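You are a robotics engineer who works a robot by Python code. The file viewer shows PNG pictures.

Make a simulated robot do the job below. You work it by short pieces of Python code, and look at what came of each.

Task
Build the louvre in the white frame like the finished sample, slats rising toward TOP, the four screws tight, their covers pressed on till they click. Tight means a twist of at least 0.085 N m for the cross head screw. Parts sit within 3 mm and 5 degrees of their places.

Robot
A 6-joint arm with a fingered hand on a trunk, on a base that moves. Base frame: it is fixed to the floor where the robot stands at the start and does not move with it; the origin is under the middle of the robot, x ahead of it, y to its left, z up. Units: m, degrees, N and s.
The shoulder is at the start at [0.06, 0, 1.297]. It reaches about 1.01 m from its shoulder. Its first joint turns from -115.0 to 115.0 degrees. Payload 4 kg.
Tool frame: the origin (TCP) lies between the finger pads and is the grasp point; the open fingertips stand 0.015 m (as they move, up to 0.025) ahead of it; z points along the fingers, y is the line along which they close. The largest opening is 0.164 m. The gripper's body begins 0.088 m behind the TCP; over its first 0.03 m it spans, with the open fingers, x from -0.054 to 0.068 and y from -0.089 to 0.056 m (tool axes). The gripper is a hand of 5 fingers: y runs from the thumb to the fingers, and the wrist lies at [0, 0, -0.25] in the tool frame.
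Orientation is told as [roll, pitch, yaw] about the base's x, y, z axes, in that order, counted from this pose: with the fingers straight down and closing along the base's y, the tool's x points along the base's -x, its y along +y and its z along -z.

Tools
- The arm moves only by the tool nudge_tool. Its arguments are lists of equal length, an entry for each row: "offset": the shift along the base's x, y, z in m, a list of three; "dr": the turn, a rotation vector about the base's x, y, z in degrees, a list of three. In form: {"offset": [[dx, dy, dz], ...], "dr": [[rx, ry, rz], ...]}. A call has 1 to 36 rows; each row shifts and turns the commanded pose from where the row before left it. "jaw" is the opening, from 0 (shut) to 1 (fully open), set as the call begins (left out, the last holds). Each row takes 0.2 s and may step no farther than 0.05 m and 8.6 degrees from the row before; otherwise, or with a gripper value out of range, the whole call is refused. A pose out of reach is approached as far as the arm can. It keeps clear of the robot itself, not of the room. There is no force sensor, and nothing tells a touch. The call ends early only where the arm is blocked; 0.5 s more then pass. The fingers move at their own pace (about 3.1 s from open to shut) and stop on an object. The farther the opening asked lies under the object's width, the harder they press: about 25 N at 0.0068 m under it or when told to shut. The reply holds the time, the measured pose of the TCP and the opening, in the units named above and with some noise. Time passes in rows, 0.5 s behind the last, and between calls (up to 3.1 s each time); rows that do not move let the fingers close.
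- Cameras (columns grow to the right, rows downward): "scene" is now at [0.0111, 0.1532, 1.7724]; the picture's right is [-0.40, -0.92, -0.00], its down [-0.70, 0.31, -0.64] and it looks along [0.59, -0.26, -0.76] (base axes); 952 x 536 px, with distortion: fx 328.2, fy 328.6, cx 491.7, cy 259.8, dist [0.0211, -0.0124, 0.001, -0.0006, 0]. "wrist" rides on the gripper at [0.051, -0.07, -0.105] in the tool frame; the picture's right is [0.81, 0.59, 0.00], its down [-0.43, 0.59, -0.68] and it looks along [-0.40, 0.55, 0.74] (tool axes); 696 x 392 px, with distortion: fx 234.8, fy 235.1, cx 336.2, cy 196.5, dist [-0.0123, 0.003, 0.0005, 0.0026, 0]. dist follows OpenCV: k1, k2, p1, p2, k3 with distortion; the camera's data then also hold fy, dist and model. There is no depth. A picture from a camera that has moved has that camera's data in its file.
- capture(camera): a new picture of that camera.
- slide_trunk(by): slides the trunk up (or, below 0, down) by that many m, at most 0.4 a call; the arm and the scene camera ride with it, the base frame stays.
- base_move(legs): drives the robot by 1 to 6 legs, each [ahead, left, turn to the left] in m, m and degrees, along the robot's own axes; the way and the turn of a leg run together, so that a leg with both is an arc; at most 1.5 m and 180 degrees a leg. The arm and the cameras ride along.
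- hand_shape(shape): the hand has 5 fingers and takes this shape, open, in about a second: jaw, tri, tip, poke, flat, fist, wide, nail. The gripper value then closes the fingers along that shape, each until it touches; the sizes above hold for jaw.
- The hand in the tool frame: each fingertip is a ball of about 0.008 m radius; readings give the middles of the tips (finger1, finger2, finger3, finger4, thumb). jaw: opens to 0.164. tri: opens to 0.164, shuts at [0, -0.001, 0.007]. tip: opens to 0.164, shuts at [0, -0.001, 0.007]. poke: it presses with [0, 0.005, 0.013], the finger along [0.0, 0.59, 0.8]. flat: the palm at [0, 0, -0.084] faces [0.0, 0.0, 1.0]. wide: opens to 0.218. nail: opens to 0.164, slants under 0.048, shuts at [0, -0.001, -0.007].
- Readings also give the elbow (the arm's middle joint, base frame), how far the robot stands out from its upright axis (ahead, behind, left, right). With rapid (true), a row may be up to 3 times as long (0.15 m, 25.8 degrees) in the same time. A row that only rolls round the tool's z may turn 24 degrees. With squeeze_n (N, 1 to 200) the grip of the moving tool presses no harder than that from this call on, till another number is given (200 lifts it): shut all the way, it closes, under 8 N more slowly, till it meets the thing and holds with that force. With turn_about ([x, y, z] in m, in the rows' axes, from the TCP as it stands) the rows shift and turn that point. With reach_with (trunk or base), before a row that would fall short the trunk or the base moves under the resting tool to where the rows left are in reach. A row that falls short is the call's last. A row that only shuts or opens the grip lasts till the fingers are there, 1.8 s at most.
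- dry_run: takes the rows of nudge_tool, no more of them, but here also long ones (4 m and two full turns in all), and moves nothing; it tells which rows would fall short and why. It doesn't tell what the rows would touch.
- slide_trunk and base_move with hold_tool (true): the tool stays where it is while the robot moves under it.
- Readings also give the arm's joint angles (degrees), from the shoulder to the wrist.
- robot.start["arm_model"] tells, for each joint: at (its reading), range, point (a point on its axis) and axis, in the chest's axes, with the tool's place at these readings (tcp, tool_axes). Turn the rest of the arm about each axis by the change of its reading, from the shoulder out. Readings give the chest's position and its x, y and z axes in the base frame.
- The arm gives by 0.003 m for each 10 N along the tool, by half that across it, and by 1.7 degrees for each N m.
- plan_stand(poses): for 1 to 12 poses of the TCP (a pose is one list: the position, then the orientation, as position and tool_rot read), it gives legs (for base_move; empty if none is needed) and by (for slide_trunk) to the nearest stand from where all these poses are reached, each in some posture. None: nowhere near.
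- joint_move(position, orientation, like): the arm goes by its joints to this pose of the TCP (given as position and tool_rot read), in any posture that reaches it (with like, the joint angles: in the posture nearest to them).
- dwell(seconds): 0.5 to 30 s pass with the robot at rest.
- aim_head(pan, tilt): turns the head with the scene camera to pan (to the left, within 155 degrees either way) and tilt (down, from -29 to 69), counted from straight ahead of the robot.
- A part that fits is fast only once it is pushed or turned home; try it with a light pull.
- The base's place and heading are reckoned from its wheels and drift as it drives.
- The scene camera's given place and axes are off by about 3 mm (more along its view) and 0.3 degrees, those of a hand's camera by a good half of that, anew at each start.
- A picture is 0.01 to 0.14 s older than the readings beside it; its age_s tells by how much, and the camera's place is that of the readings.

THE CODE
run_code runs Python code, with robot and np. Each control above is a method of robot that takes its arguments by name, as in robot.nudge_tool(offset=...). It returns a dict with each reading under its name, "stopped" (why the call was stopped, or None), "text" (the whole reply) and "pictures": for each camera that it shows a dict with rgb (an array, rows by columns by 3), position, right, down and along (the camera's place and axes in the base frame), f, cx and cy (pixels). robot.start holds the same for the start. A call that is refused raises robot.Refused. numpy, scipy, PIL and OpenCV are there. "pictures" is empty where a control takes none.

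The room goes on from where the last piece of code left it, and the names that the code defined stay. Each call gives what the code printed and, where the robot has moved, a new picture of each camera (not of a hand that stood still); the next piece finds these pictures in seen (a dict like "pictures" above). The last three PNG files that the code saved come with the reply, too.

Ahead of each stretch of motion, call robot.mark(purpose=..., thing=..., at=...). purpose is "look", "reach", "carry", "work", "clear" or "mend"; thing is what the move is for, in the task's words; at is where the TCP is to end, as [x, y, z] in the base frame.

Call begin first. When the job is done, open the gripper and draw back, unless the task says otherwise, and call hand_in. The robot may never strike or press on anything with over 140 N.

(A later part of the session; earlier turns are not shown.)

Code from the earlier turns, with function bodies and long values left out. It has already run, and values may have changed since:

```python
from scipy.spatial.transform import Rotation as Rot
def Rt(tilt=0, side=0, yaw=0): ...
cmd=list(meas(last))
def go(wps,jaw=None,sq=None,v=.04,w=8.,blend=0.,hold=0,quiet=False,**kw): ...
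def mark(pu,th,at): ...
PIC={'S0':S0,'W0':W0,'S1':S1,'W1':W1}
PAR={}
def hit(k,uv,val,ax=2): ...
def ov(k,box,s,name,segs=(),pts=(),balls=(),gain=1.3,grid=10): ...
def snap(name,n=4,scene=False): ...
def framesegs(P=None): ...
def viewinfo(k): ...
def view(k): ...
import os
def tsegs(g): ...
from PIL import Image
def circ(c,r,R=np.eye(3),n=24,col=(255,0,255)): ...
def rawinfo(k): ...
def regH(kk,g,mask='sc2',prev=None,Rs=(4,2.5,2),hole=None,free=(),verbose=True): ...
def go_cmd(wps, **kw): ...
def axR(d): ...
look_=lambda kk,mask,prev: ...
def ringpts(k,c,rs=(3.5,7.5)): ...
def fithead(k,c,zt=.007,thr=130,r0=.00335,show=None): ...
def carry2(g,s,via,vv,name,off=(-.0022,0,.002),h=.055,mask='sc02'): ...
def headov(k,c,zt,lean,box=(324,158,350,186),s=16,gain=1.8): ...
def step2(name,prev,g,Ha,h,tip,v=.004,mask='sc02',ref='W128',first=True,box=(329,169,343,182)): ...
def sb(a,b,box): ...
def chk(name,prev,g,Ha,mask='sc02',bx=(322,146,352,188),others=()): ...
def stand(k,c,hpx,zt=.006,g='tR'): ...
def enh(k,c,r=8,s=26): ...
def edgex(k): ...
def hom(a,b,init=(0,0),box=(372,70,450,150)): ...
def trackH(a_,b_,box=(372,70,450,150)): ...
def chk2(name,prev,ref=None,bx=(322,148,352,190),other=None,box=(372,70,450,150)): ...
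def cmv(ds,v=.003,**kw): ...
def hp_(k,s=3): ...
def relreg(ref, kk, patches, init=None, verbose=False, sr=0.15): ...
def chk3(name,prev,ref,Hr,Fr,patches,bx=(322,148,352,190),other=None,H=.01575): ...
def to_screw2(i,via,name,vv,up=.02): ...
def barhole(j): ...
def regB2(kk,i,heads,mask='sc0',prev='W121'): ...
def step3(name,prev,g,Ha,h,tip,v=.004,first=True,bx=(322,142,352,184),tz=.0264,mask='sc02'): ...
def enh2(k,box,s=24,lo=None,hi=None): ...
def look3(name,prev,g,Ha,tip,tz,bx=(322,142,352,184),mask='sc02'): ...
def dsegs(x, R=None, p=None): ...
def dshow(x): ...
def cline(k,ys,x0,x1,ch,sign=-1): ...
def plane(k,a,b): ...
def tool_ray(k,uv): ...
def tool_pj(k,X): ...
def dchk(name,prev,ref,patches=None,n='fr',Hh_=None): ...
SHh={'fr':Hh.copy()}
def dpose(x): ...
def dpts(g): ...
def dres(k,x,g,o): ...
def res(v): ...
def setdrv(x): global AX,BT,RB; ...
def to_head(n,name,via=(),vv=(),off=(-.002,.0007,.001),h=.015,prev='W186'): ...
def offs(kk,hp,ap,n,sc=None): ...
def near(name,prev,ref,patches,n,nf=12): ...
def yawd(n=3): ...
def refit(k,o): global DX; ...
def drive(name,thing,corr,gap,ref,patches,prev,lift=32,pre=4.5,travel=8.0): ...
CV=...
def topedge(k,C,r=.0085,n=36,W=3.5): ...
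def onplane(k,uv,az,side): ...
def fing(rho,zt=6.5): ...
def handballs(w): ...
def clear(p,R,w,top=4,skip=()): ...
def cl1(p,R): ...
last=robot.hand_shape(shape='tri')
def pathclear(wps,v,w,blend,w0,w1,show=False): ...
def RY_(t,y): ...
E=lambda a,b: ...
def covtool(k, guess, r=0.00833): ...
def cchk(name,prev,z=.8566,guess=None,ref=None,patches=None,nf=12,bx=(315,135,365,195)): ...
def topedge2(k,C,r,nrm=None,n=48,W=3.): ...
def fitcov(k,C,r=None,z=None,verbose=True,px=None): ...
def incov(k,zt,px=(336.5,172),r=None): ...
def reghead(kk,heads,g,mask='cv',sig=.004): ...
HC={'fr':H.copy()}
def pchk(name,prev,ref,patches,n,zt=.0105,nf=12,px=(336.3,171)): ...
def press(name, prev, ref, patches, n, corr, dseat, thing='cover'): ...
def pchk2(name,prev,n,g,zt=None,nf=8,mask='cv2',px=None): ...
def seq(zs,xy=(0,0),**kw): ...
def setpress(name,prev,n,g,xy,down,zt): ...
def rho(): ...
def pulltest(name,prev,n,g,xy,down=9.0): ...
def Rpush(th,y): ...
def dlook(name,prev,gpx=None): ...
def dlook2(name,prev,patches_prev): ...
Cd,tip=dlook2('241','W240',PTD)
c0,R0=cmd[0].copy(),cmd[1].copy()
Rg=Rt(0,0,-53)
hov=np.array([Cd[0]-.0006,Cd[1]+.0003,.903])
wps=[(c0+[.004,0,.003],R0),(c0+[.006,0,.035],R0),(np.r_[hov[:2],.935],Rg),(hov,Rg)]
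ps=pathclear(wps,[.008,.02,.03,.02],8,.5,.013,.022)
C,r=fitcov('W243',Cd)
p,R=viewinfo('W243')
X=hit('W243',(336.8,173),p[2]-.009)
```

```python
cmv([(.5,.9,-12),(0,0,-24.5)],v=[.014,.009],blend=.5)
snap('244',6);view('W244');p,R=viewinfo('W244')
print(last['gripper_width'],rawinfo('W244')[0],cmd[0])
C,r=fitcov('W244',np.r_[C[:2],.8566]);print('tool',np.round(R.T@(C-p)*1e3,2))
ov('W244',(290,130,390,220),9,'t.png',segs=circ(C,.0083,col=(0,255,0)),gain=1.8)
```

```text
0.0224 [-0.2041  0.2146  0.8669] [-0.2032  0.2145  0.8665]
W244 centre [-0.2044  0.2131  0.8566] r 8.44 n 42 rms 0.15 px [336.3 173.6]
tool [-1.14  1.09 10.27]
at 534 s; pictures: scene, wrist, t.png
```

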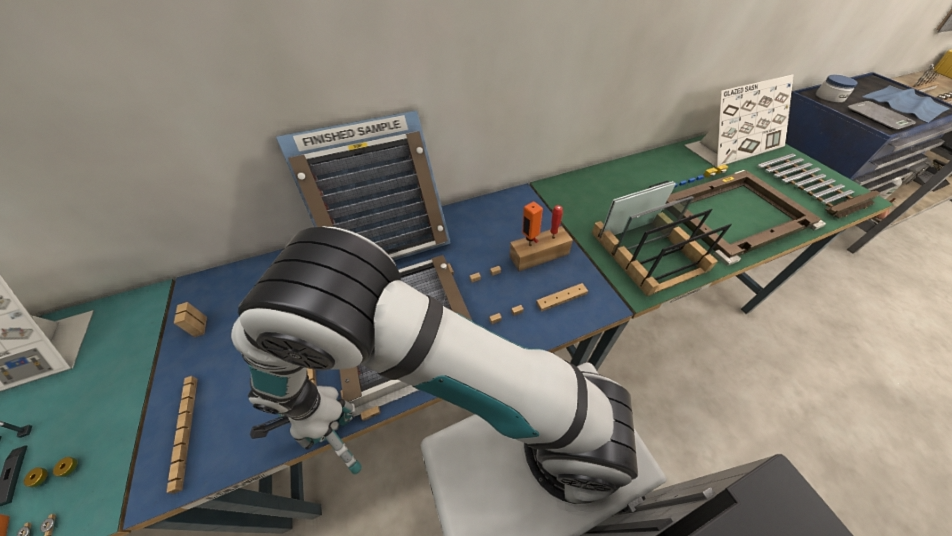

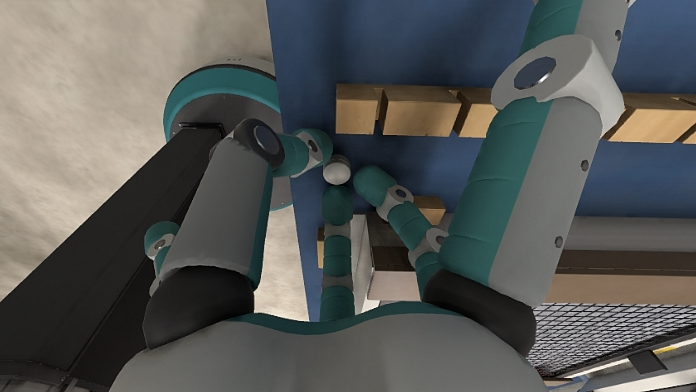

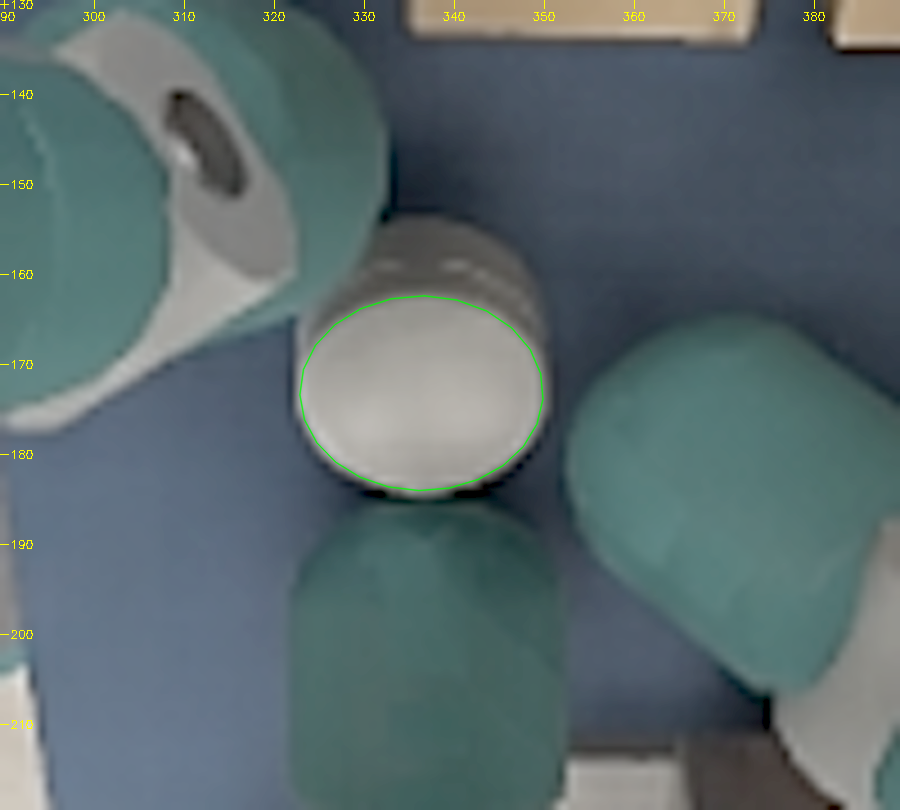

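```python
for k in ['W230','W231','W244']:
    view(k);p,R=viewinfo(k);Cc,r=fitcov(k,p,z=.8566,px=(336.5,172.5));print(np.round(p,4),np.round(R.T@(Cc-p)*1e3,2), np.round(rawinfo(k)[0],4), PIC[k]['reading']['position'])
a=[]
for k in ['W230','W244','W231']:
    ov(k,(310,140,365,195),9,'a.png',segs=[],gain=1.8);a.append(np.array(Image.open('a.png')));os.remove('a.png')
Image.fromarray(np.hstack(a)).save('t.png')
```

```text
W230 centre [-0.0183 -0.4039  0.8566] r 8.51 n 48 rms 0.12 px [339.5 170.9]
[-0.0199 -0.4051  0.868 ] [ 1.13  1.27 11.48] [-0.0204 -0.4062  0.8673] [0.6072, -0.7057, 0.8673]
W231 centre [-0.02   -0.4055  0.8566] r 8.43 n 33 rms 0.12 px [336.7 173.1]
[-0.0208 -0.405   0.8663] [-0.47  0.58  9.7 ] [-0.0213 -0.4062  0.8655] [0.6062, -0.706, 0.8659]
W244 centre [-0.2043  0.2131  0.8566] r 8.44 n 42 rms 0.15 px [336.3 173.6]
[-0.2041  0.2146  0.8669] [-1.14  1.09 10.27] [-0.2041  0.2146  0.8669] [0.4873, -0.0694, 0.8659]
at 534 s; pictures: t.png
```

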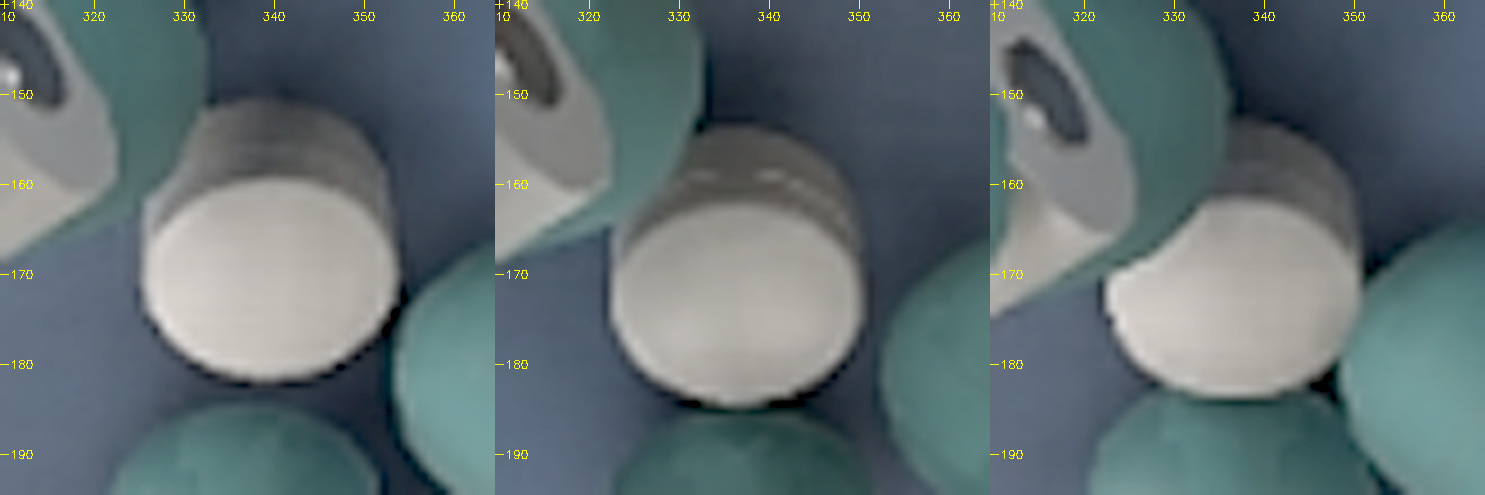

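```python
seq([-1.0],xy=(0,-.5),jaw=.013/.164,sq=2)
for i in range(5):
    print('w',last['gripper_width'],'rho',round(rho(),1),last['fingertips'][0])
    if rho()<16.4: break
    seq([0])
snap('245',4);view('W245');print(rawinfo('W245')[0]);Cc,t=incov('W245',.009,px=(336.8,173))
ov('W245',(300,135,375,205),10,'t.png',segs=[],gain=1.8)
```

```text
w 0.0161 rho 15.6 [0.1122, -0.0376, -0.0111]
[-0.2058  0.2147  0.8653]
W245 cover px [336.58 173.05] r 8.4 tool [-0.2   0.06  9.  ]
at 535 s; pictures: scene, wrist, t.png
```

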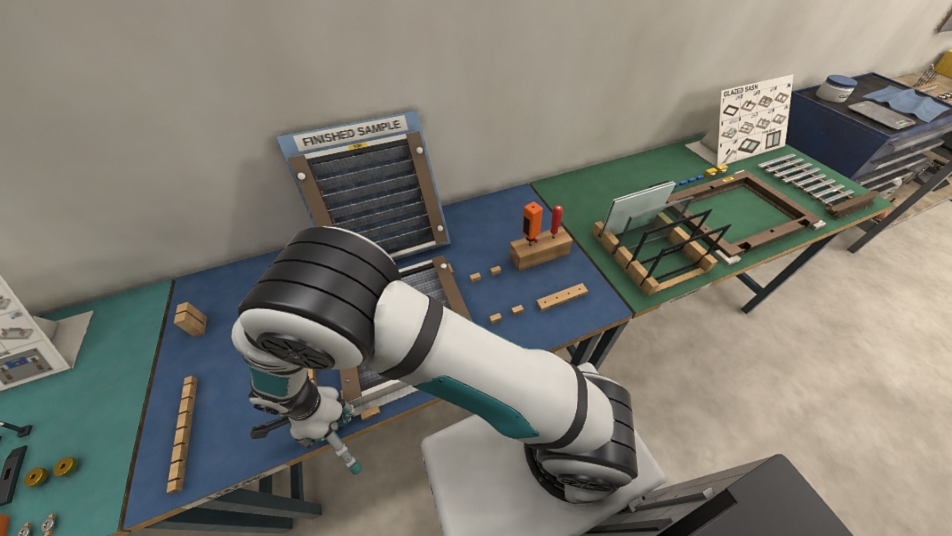

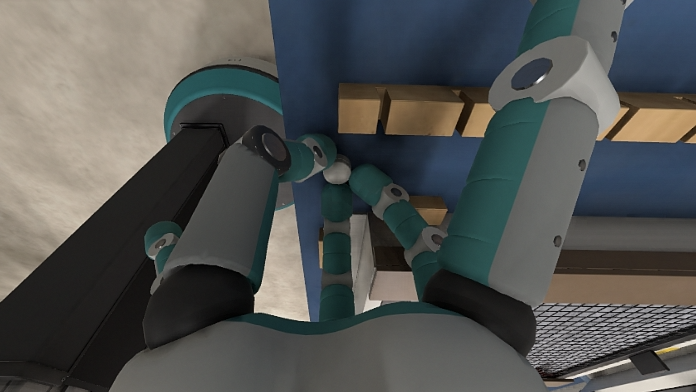

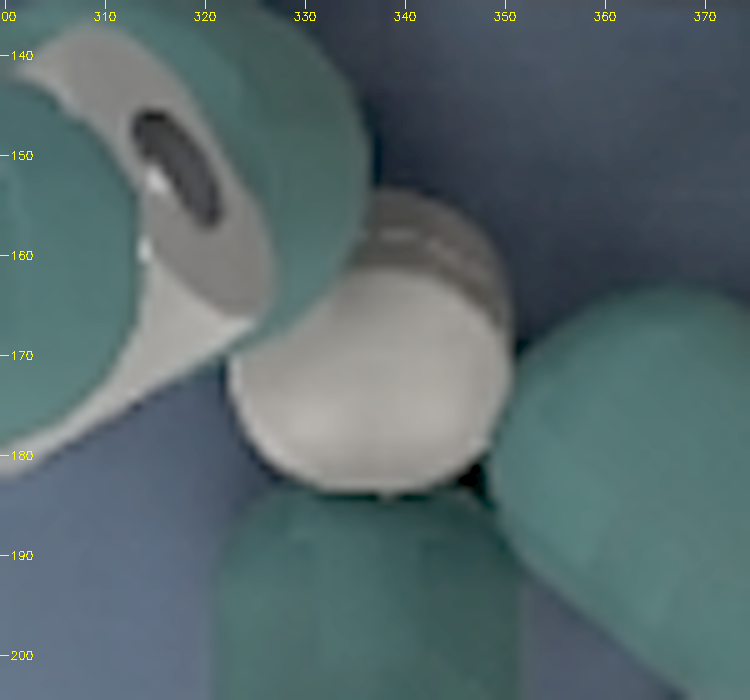

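```python
mark('carry','cover',np.r_[SHh['nl'][:2],.917])
seq([2,7,13,18])
snap('246',4);view('W246');print(rawinfo('W246')[0],last['gripper_width'],round(rho(),1));Cc,t=incov('W246',.009,px=(336.8,173))
for k in ['W160','W190','W233','W234']:
    if k in PIC: print(k,np.round(PIC[k]['cmd'][0],4),np.round(Rot.from_matrix(PIC[k]['cmd'][1]@Rt().T).as_rotvec(degrees=True),1),np.round(PAR['v'+k][:3]*1e3,2),np.round(np.degrees(PAR['v'+k][3:]),2))
ov('W246',(300,135,375,205),10,'t.png',segs=[],gain=1.8)
```

```text
[-0.2047  0.2135  0.8834] 0.0147 15.0
W246 cover px [336.73 173.31] r 8.22 tool [-0.25  0.27  9.  ]
W160 [-0.1334  0.1591  0.9274] [ 0.  -0.  -0.3] [0.33 0.05 1.57] [-0.09 -0.01 -0.09]
W190 [-0.1374  0.1591  1.0639] [  3.   -0.4 -90.2] [ 3.26 -1.62 -0.64] [ 0.07  0.01 -0.07]
W233 [0.1083 0.1595 0.962 ] [ 0.   0.  -5.2] [0.17 0.67 3.05] [-0.05  0.01 -0.03]
W234 [0.1058 0.1607 0.9256] [ 0.   0.  -5.2] [ 1.43 -0.29  2.12] [-0.04  0.01  0.02]
at 537 s; pictures: scene, wrist, t.png
```

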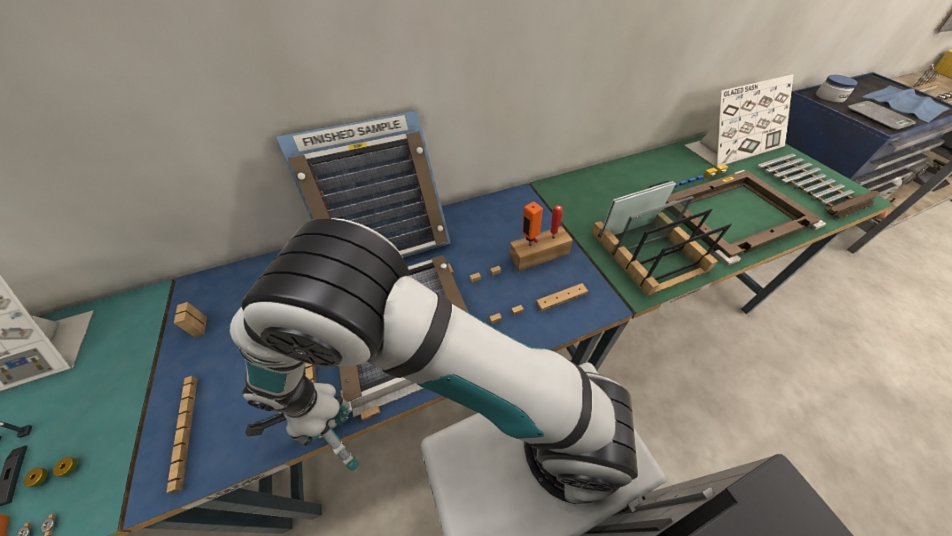

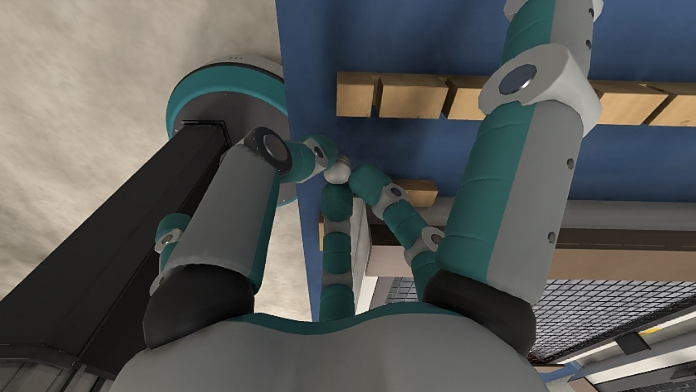

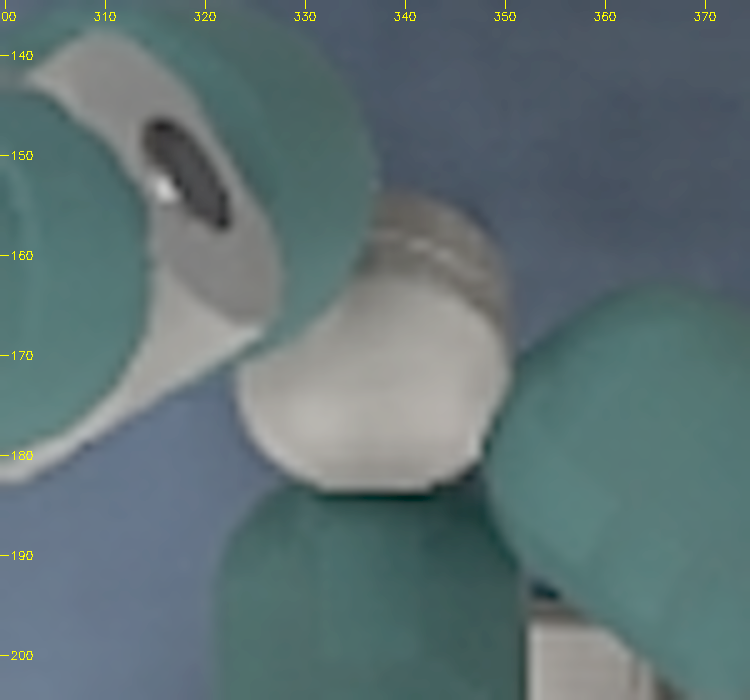

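```python
for k in ['W231','W232','W233','W234','W245','W246']:
    r=PIC[k]['reading'];t=np.array(r['fingertips'])*1e3;print(k,r['gripper_width'],np.round(t,1).tolist(),round(np.hypot(t[[1,2,4],0],t[[1,2,4],1]).mean(),1))
a=[]
for k in ['W232','W245','W246']:
    ov(k,(310,140,365,195),9,'a.png',segs=[],gain=1.8);a.append(np.array(Image.open('a.png')));os.remove('a.png')
Image.fromarray(np.hstack(a)).save('t.png')
Image.fromarray(np.clip(np.hstack([PIC['W232']['rgb'],PIC['W246']['rgb']]),0,255).astype(np.uint8)).save('u.png')
print(last['text'])
```

```text
W231 0.0189 [[108.6, -35.6, -8.6], [9.0, 12.8, 6.0], [-9.0, 13.1, 5.9], [-107.1, -34.5, -6.2], [0.4, -16.7, 5.3]] 16.1
W232 0.0185 [[108.6, -35.6, -8.6], [9.0, 12.8, 6.0], [-9.0, 13.1, 5.9], [-107.0, -35.3, -6.0], [-0.2, -14.7, 6.3]] 15.4
W233 0.0185 [[101.6, -33.6, -2.6], [8.7, 12.2, 4.4], [-9.2, 11.7, 4.8], [-106.2, -34.9, -4.7], [0.8, -14.2, 5.0]] 14.7
W234 0.0185 [[101.6, -33.6, -2.6], [8.7, 12.2, 4.4], [-9.2, 11.7, 4.8], [-106.2, -34.9, -4.7], [0.8, -14.2, 5.0]] 14.7
W245 0.0161 [[112.2, -37.6, -11.1], [9.4, 12.2, 5.7], [-9.5, 12.3, 6.0], [-112.5, -35.8, -11.1], [-0.6, -15.7, 6.7]] 15.6
W246 0.0147 [[106.4, -33.2, -4.8], [9.4, 12.2, 5.7], [-9.5, 12.3, 6.0], [-106.2, -34.0, -5.6], [0.3, -14.0, 6.5]] 15.0
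clock: 536.5
position: [0.4874, -0.0703, 0.8826]
tool_rot: [-0.2, 0.0, -148.6]
gripper_width: 0.0147
shape: tri
fingertips: [[0.1064, -0.0332, -0.0048], [0.0094, 0.0122, 0.0057], [-0.0095, 0.0123, 0.006], [-0.1062, -0.034, -0.0056], [0.0003, -0.014, 0.0065]]
joint angles: [-55.7, 40.3, 0.0, 109.5, 0.3, 30.2, 108.5]
elbow: [0.3346, -0.2566, 1.4648]
joints allow a turn about the tool's z of: [60.0, -280.0]
trunk travel left (down, up): [-0.748, 0.242]
robot x, y, heading: [0.1133, -0.4504, -5.5]
stands out: [0.417, 0.333, 0.529, 0.308]
chest position: [0.1106, -0.4452, 1.2184]
chest axes: [[0.9954, -0.0954, -0.0008], [0.0954, 0.9954, -0.0026], [0.0011, 0.0025, 1.0]]
head pan, tilt: [-23.6, 49.9]
at 537 s; pictures: t.png, u.png
```

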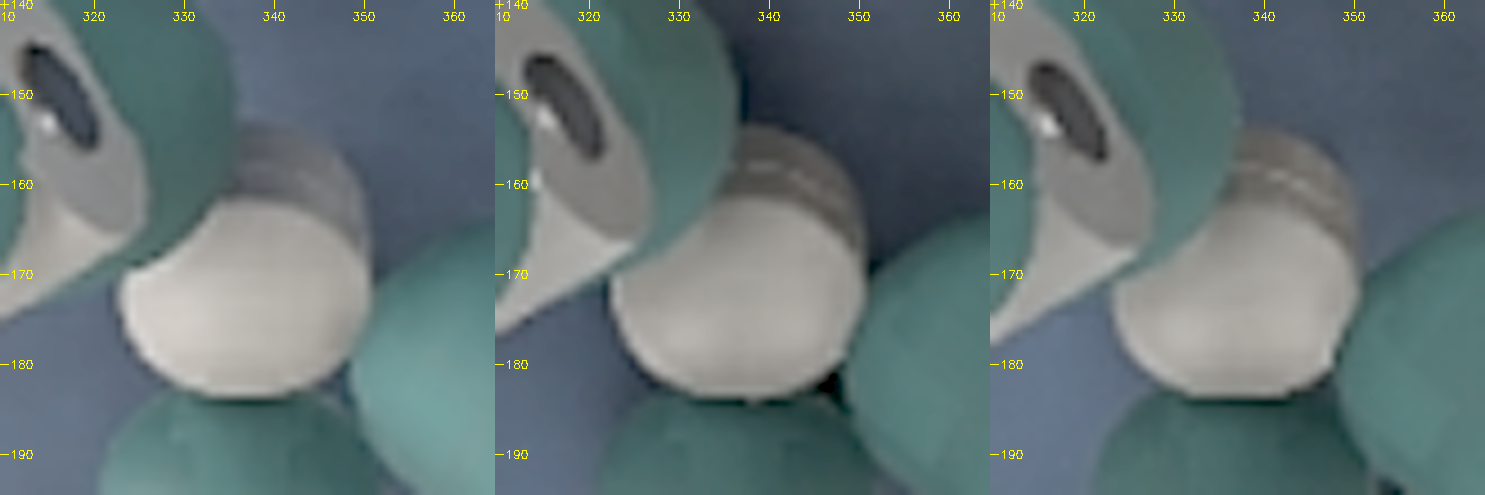

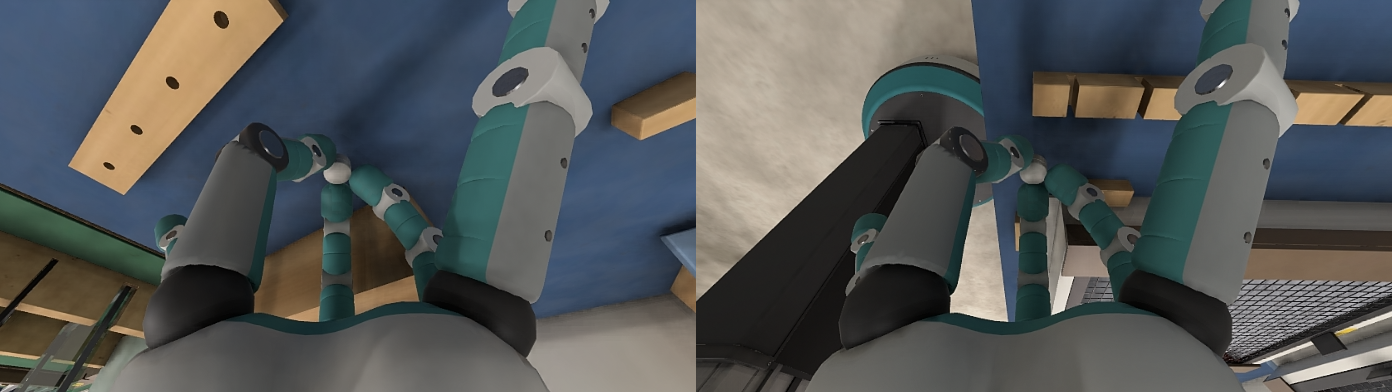

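```python
snap('247',10);view('W247')
for k in ['W232','W233','W245','W246','W247']:
    view(k);incov(k,.009,px=(336.8,173))
a=[]
for k in ['W233','W246','W247']:
    ov(k,(310,140,365,195),9,'a.png',segs=[],gain=1.8);a.append(np.array(Image.open('a.png')));os.remove('a.png')
Image.fromarray(np.hstack(a)).save('t.png')
```

```text
W232 cover px [336.89 173.24] r 8.31 tool [-0.14  0.29  9.01]
W233 cover px [336.6  173.73] r 8.13 tool [-0.5   0.48  9.  ]
W245 cover px [336.58 173.05] r 8.4 tool [-0.2   0.06  9.  ]
W246 cover px [336.73 173.31] r 8.22 tool [-0.25  0.27  9.  ]
W247 cover px [336.73 173.3 ] r 8.23 tool [-0.24  0.26  9.  ]
at 537 s; pictures: t.png
```

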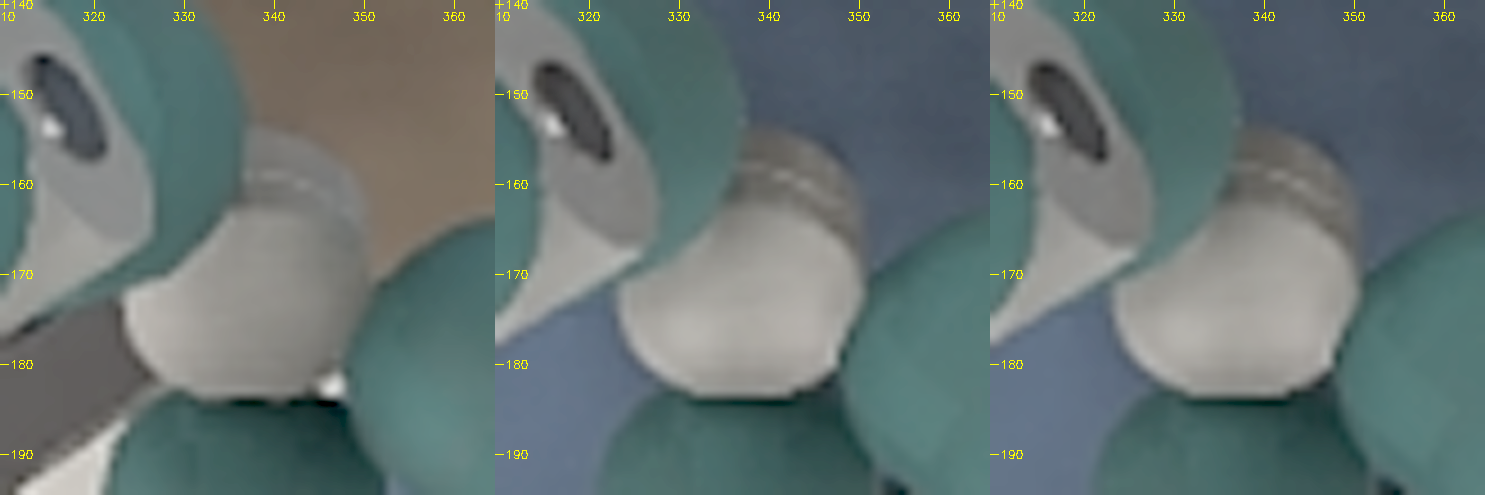

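```python
Rn=Rt(0,0,-5);c0=cmd[0].copy()
tg=np.r_[SHh['nl'][:2]-[.0005,0],.960]
wps=[(c0+[0,0,.045],cmd[1].copy()),(np.r_[c0[:2]*.7+tg[:2]*.3,.957],Rt(0,0,-40)),(tg,Rn)]
ps=pathclear(wps,[.02,.02,.02],8,.6,.015,.015)
go_cmd(wps,v=[.02,.02,.02],w=8,blend=.6)
snap('248',8,scene=True);view('W248');print(rawinfo('W248')[0],cmd[0],last['gripper_width'],round(rho(),1))
PAR['vW248']=PAR['vW160'].copy()
p,R=regH('W248','tL',mask='cv2',prev='W160');print(np.round(p,4),np.round((p-cmd[0])*1e3,1))
Cc,t=incov('W248',.009,px=(336.8,173))
ov('W248',(250,70,450,220),6,'t.png',segs=circ(np.r_[SHh['nl'][:2],.9022],.0045,col=(0,255,0))+tsegs('tL'),gain=1.6)
```

```text
10 rows; worst [(13.6, 'frame', 'f3', 0), (21.2, 'frame', 'f3', 1), (28.1, 'frame', 'f3', 2)]
every row is in reach
fingertips at the last pose, as now bent (base frame): [[0.54, -0.02, 0.964], [0.568, -0.124, 0.954], [0.565, -0.141, 0.954], [0.502, -0.228, 0.965], [0.541, -0.128, 0.953]]
[-0.1313  0.1616  0.9577] [-0.1308  0.1607  0.96  ] 0.014 15.1
vW248 [ 0.7  1.1  2.2 -4.5 -0.5  0.7] +- [0.4 0.5 0.4 1.8 1.9 1.5]

[('ttLin', 8), ('ttLout', 14), ('ttLf', 14), ('@eo-1', 14), ('@ei-1', 10), ('@eo1', 8), ('@ei1', 10)]
[-0.1289  0.1602  0.9572] [ 1.9 -0.4 -2.8]
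W248 cover px [336.49 172.94] r 8.36 tool [-0.2  -0.04  9.  ]
at 539 s; pictures: scene, wrist, t.png
```

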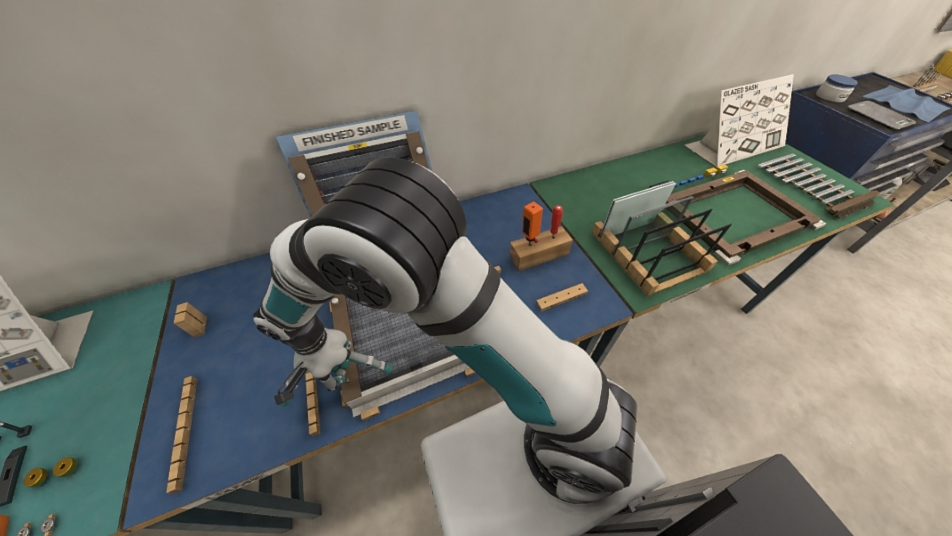

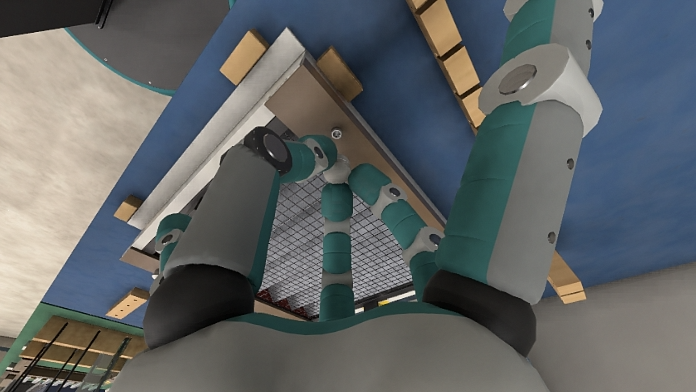

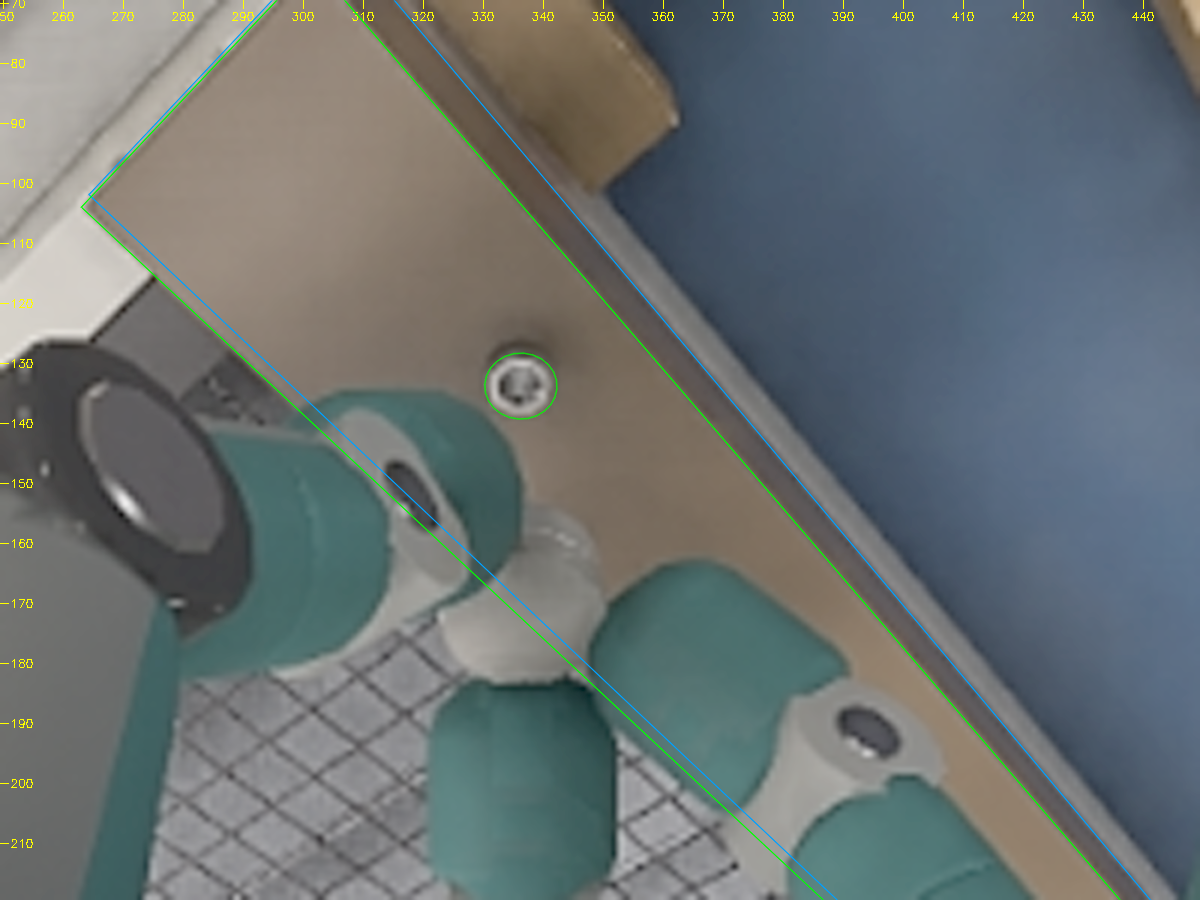

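```python
HC['nl']=hit('W248',(336.4,133.65),.9022);print(np.round(HC['nl'],4))
d=(HC['nl']-Cc)[:2]*1e3;print('shift',np.round(d,2),'cover',np.round(Cc,4))
dz=(.9238-p[2])*1e3;print(dz)
cmv([(d[0],d[1],dz*.55),(0,0,dz*.45)],v=[.012,.007],blend=.5)
a=pchk2('249','W248','nl','tL',px=(336.6,173));Image.fromarray(a).save('t.png')
```

```text
[-0.1305  0.1609  0.9022]
shift [-1.51  0.88] cover [-0.129   0.16    0.9482]
-33.430679983127874
W249 t 540.4 w 0.0153 hand [-0.1314  0.1604  0.9243] reg-cmd [ 0.9 -1.2 -2.2] raw-cmd z -1.4 head in tool [ 0.67  0.97 22.12] cover px [335.94 172.68] seated px [338.53 166.03] => mm up 7.1
at 540 s; pictures: scene, wrist, t.png
```

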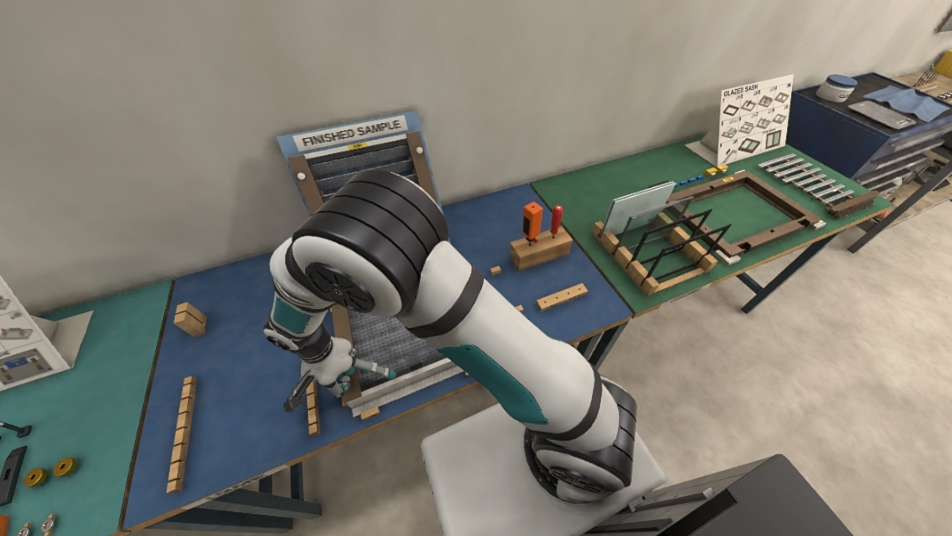

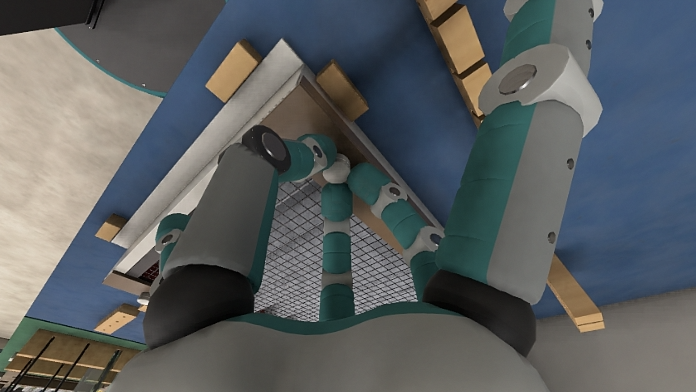

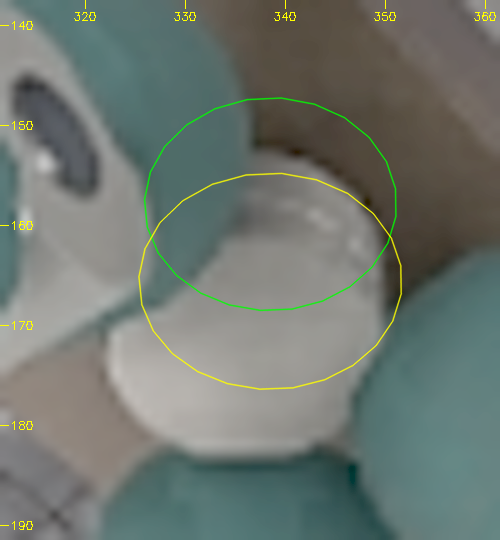

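```python
for zt in(.008,.009,.010):
    Cc,t=incov('W249',zt,px=(336,172.7));print(np.round((HC['nl']-Cc)[:2]*1e3,2))
for k in ['W234','W235a','W235b','W236a','W236b']:
    w=PIC[k];print(k,np.round(w['cmd'][0],4),np.round(viewinfo(k)[0],4),np.round(rawinfo(k)[0],4))
print(np.round(cmd[0],4),np.round(viewinfo('W249')[0],4),np.round(rawinfo('W249')[0],4))
```

```text
W249 cover px [335.93 172.69] r 8.22 tool [ 0.08 -1.    8.  ]
[1.98 0.36]
W249 cover px [335.92 172.7 ] r 8.29 tool [-0.37 -0.39  9.  ]
[1.41 0.87]
W249 cover px [335.92 172.7 ] r 8.36 tool [-0.82  0.22 10.  ]
[0.85 1.36]
W234 [0.1058 0.1607 0.9256] [0.1098 0.1601 0.9226] [0.1078 0.1598 0.9243]
W235a [0.1059 0.1599 0.9194] [0.1083 0.1588 0.9178] [0.1062 0.1594 0.9202]
W235b [0.1059 0.1599 0.9173] [0.1105 0.1586 0.9228] [0.1082 0.1607 0.9249]
W236a [0.1059 0.1602 0.9188] [0.1093 0.1599 0.917 ] [0.1069 0.1606 0.9183]
W236b [0.1059 0.1602 0.922 ] [0.1079 0.1595 0.9206] [0.1059 0.1615 0.9227]
[-0.1323  0.1615  0.9266] [-0.1314  0.1604  0.9243] [-0.1342  0.1622  0.9251]
at 540 s; pictures: none, as the robot has not moved
```

```python
ok=setpress('250','W249','nl','tL',(1.4,.9),6.5,.009);print(ok)
```

```text
W250a t 541.4 w 0.0161 hand [-0.1301  0.1616  0.9171] reg-cmd [ 0.9 -0.9 -2.9] raw-cmd z -1.3 head in tool [-0.64 -0.29 14.92] cover px [335.46 173.37] seated px [335.61 172.61] => mm up 0.8
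0.0058 [[0.1003, -0.0321, -0.0007], [0.0061, 0.0057, 0.0058], [-0.0076, 0.0061, 0.0056], [-0.1014, -0.0332, -0.0012], [0.0011, -0.008, 0.0063]]
W250b t 546.0 w 0.0058 hand [-0.1292  0.1612  0.9228] reg-cmd [ 1.8 -1.3  4.1] raw-cmd z 5.0 head in tool [-0.25 -1.34 20.57] cover px [336.81 165.36] seated px [335.2  165.76] => mm up -0.4
True
at 546 s; pictures: scene, wrist, t.png
```

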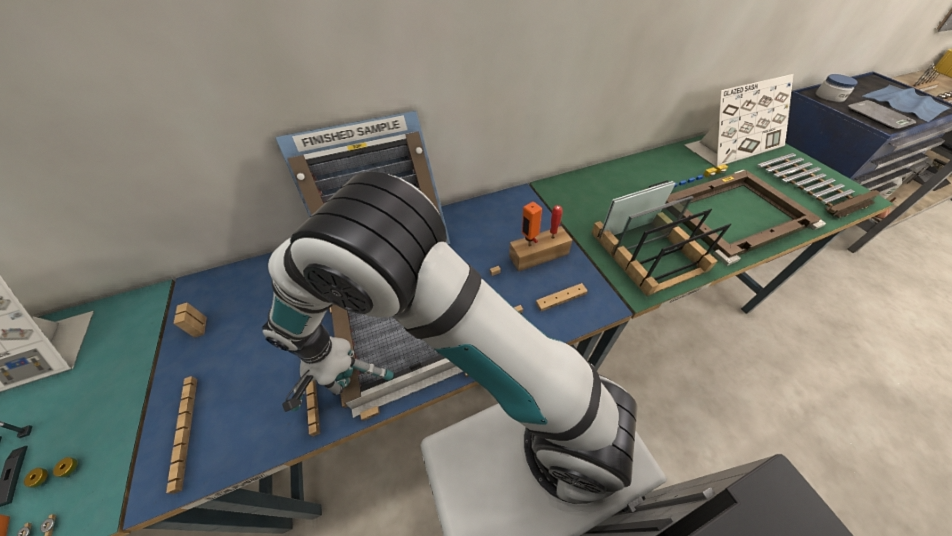

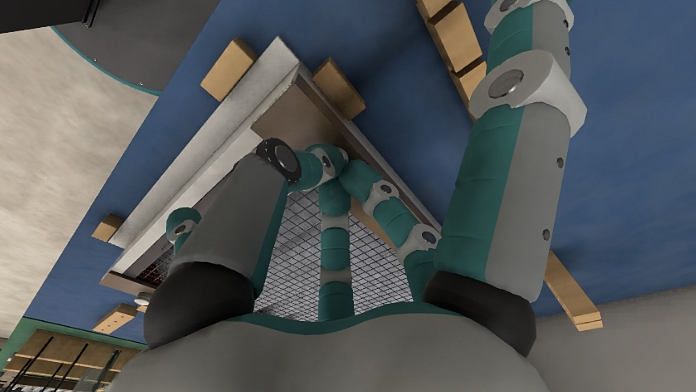

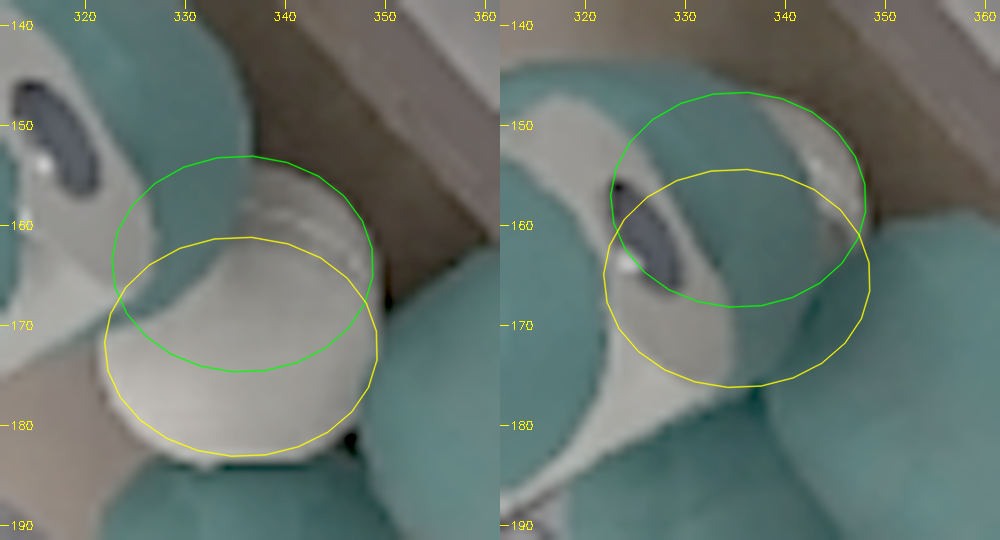

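```python
pulltest('251','W250a','nl','tL',(-.4,-.5),down=9.0)
```

```text
w 0.0173 rho 15.4 [0.1063, -0.0346, -0.0049]
W251a t 550.4 w 0.0173 hand [-0.13    0.1605  0.9176] reg-cmd [ 1.3 -1.4 -2.5] raw-cmd z -0.5 head in tool [ 0.4  -0.39 15.41] cover px [336.26 170.71] seated px [336.89 171.2 ] => mm up -0.5
rho 14.9
W251b t 551.5 w 0.0164 hand [-0.1305  0.1602  0.9204] reg-cmd [ 0.8 -1.8 -2.9] raw-cmd z -1.4 head in tool [ 0.82  0.02 18.24] cover px [337.27 167.86] seated px [337.84 168.57] => mm up -0.7
at 552 s; pictures: scene, wrist, t.png
```

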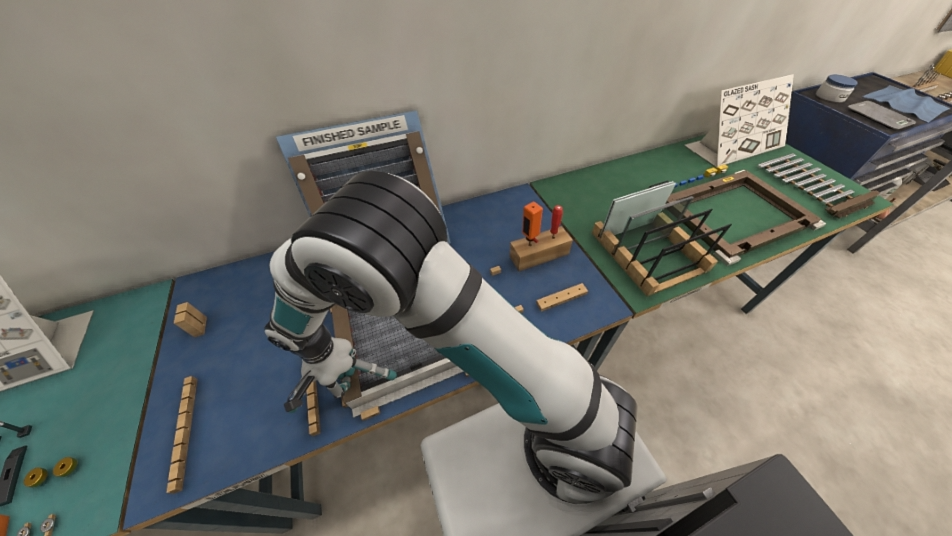

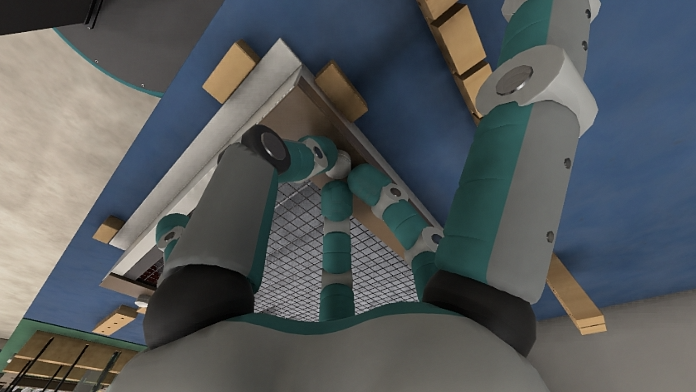

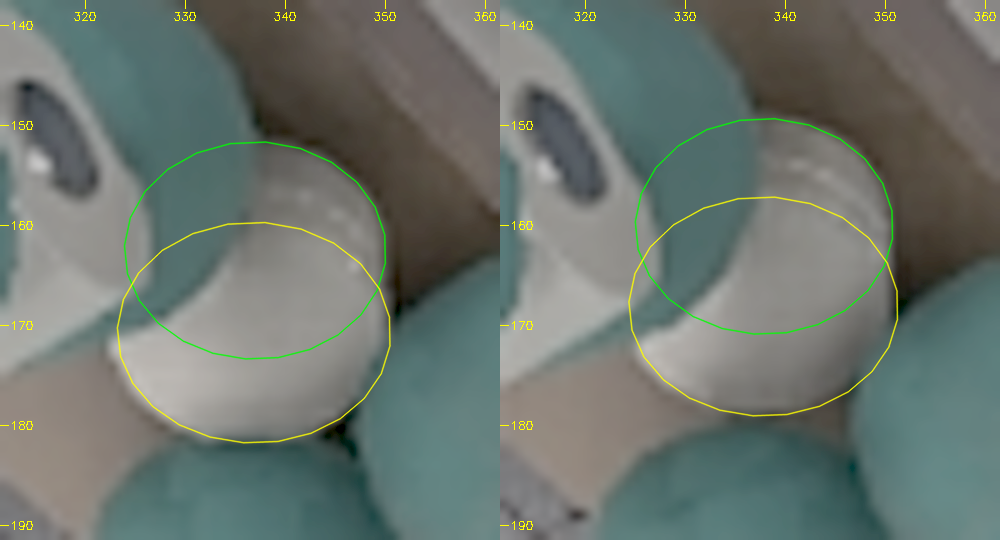

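```python
c0=cmd[0].copy();Rr=cmd[1].copy()
end=np.array([-.17,.12,1.14])
wps=[(c0+[0,0,.003],Rr),(c0+[0,0,.045],Rr),(end,Rr)]
V=[.003,.02,.04]
ps=pathclear(wps,V,8,.5,.017,.164)
mark('clear','cover',end)
go(wps,v=V,w=8,blend=.5,jaw=1.0,sq=25,quiet=True)
print(last['gripper_width'],last['stopped'])
snap('252',8,scene=True)
Image.fromarray(np.clip(PIC['W252']['rgb'],0,255).astype(np.uint8)).resize((1392,784),Image.LANCZOS).save('w.png')
Image.fromarray(np.clip(PIC['S252']['rgb'],0,255).astype(np.uint8)[90:480,130:650]).resize((1560,1170),Image.LANCZOS).save('s.png')
```

```text
9 rows; worst [(9.3, 'frame', 'f2', 0), (19.6, 'frame', 'f2', 1), (38.5, 'frame', 'f3', 2)]
every row is in reach
fingertips at the last pose, as now bent (base frame): [[0.497, -0.055, 1.145], [0.525, -0.16, 1.134], [0.521, -0.178, 1.134], [0.457, -0.265, 1.146], [0.497, -0.164, 1.134]]
0.1638 None
at 554 s; pictures: scene, wrist, w.png, s.png
```

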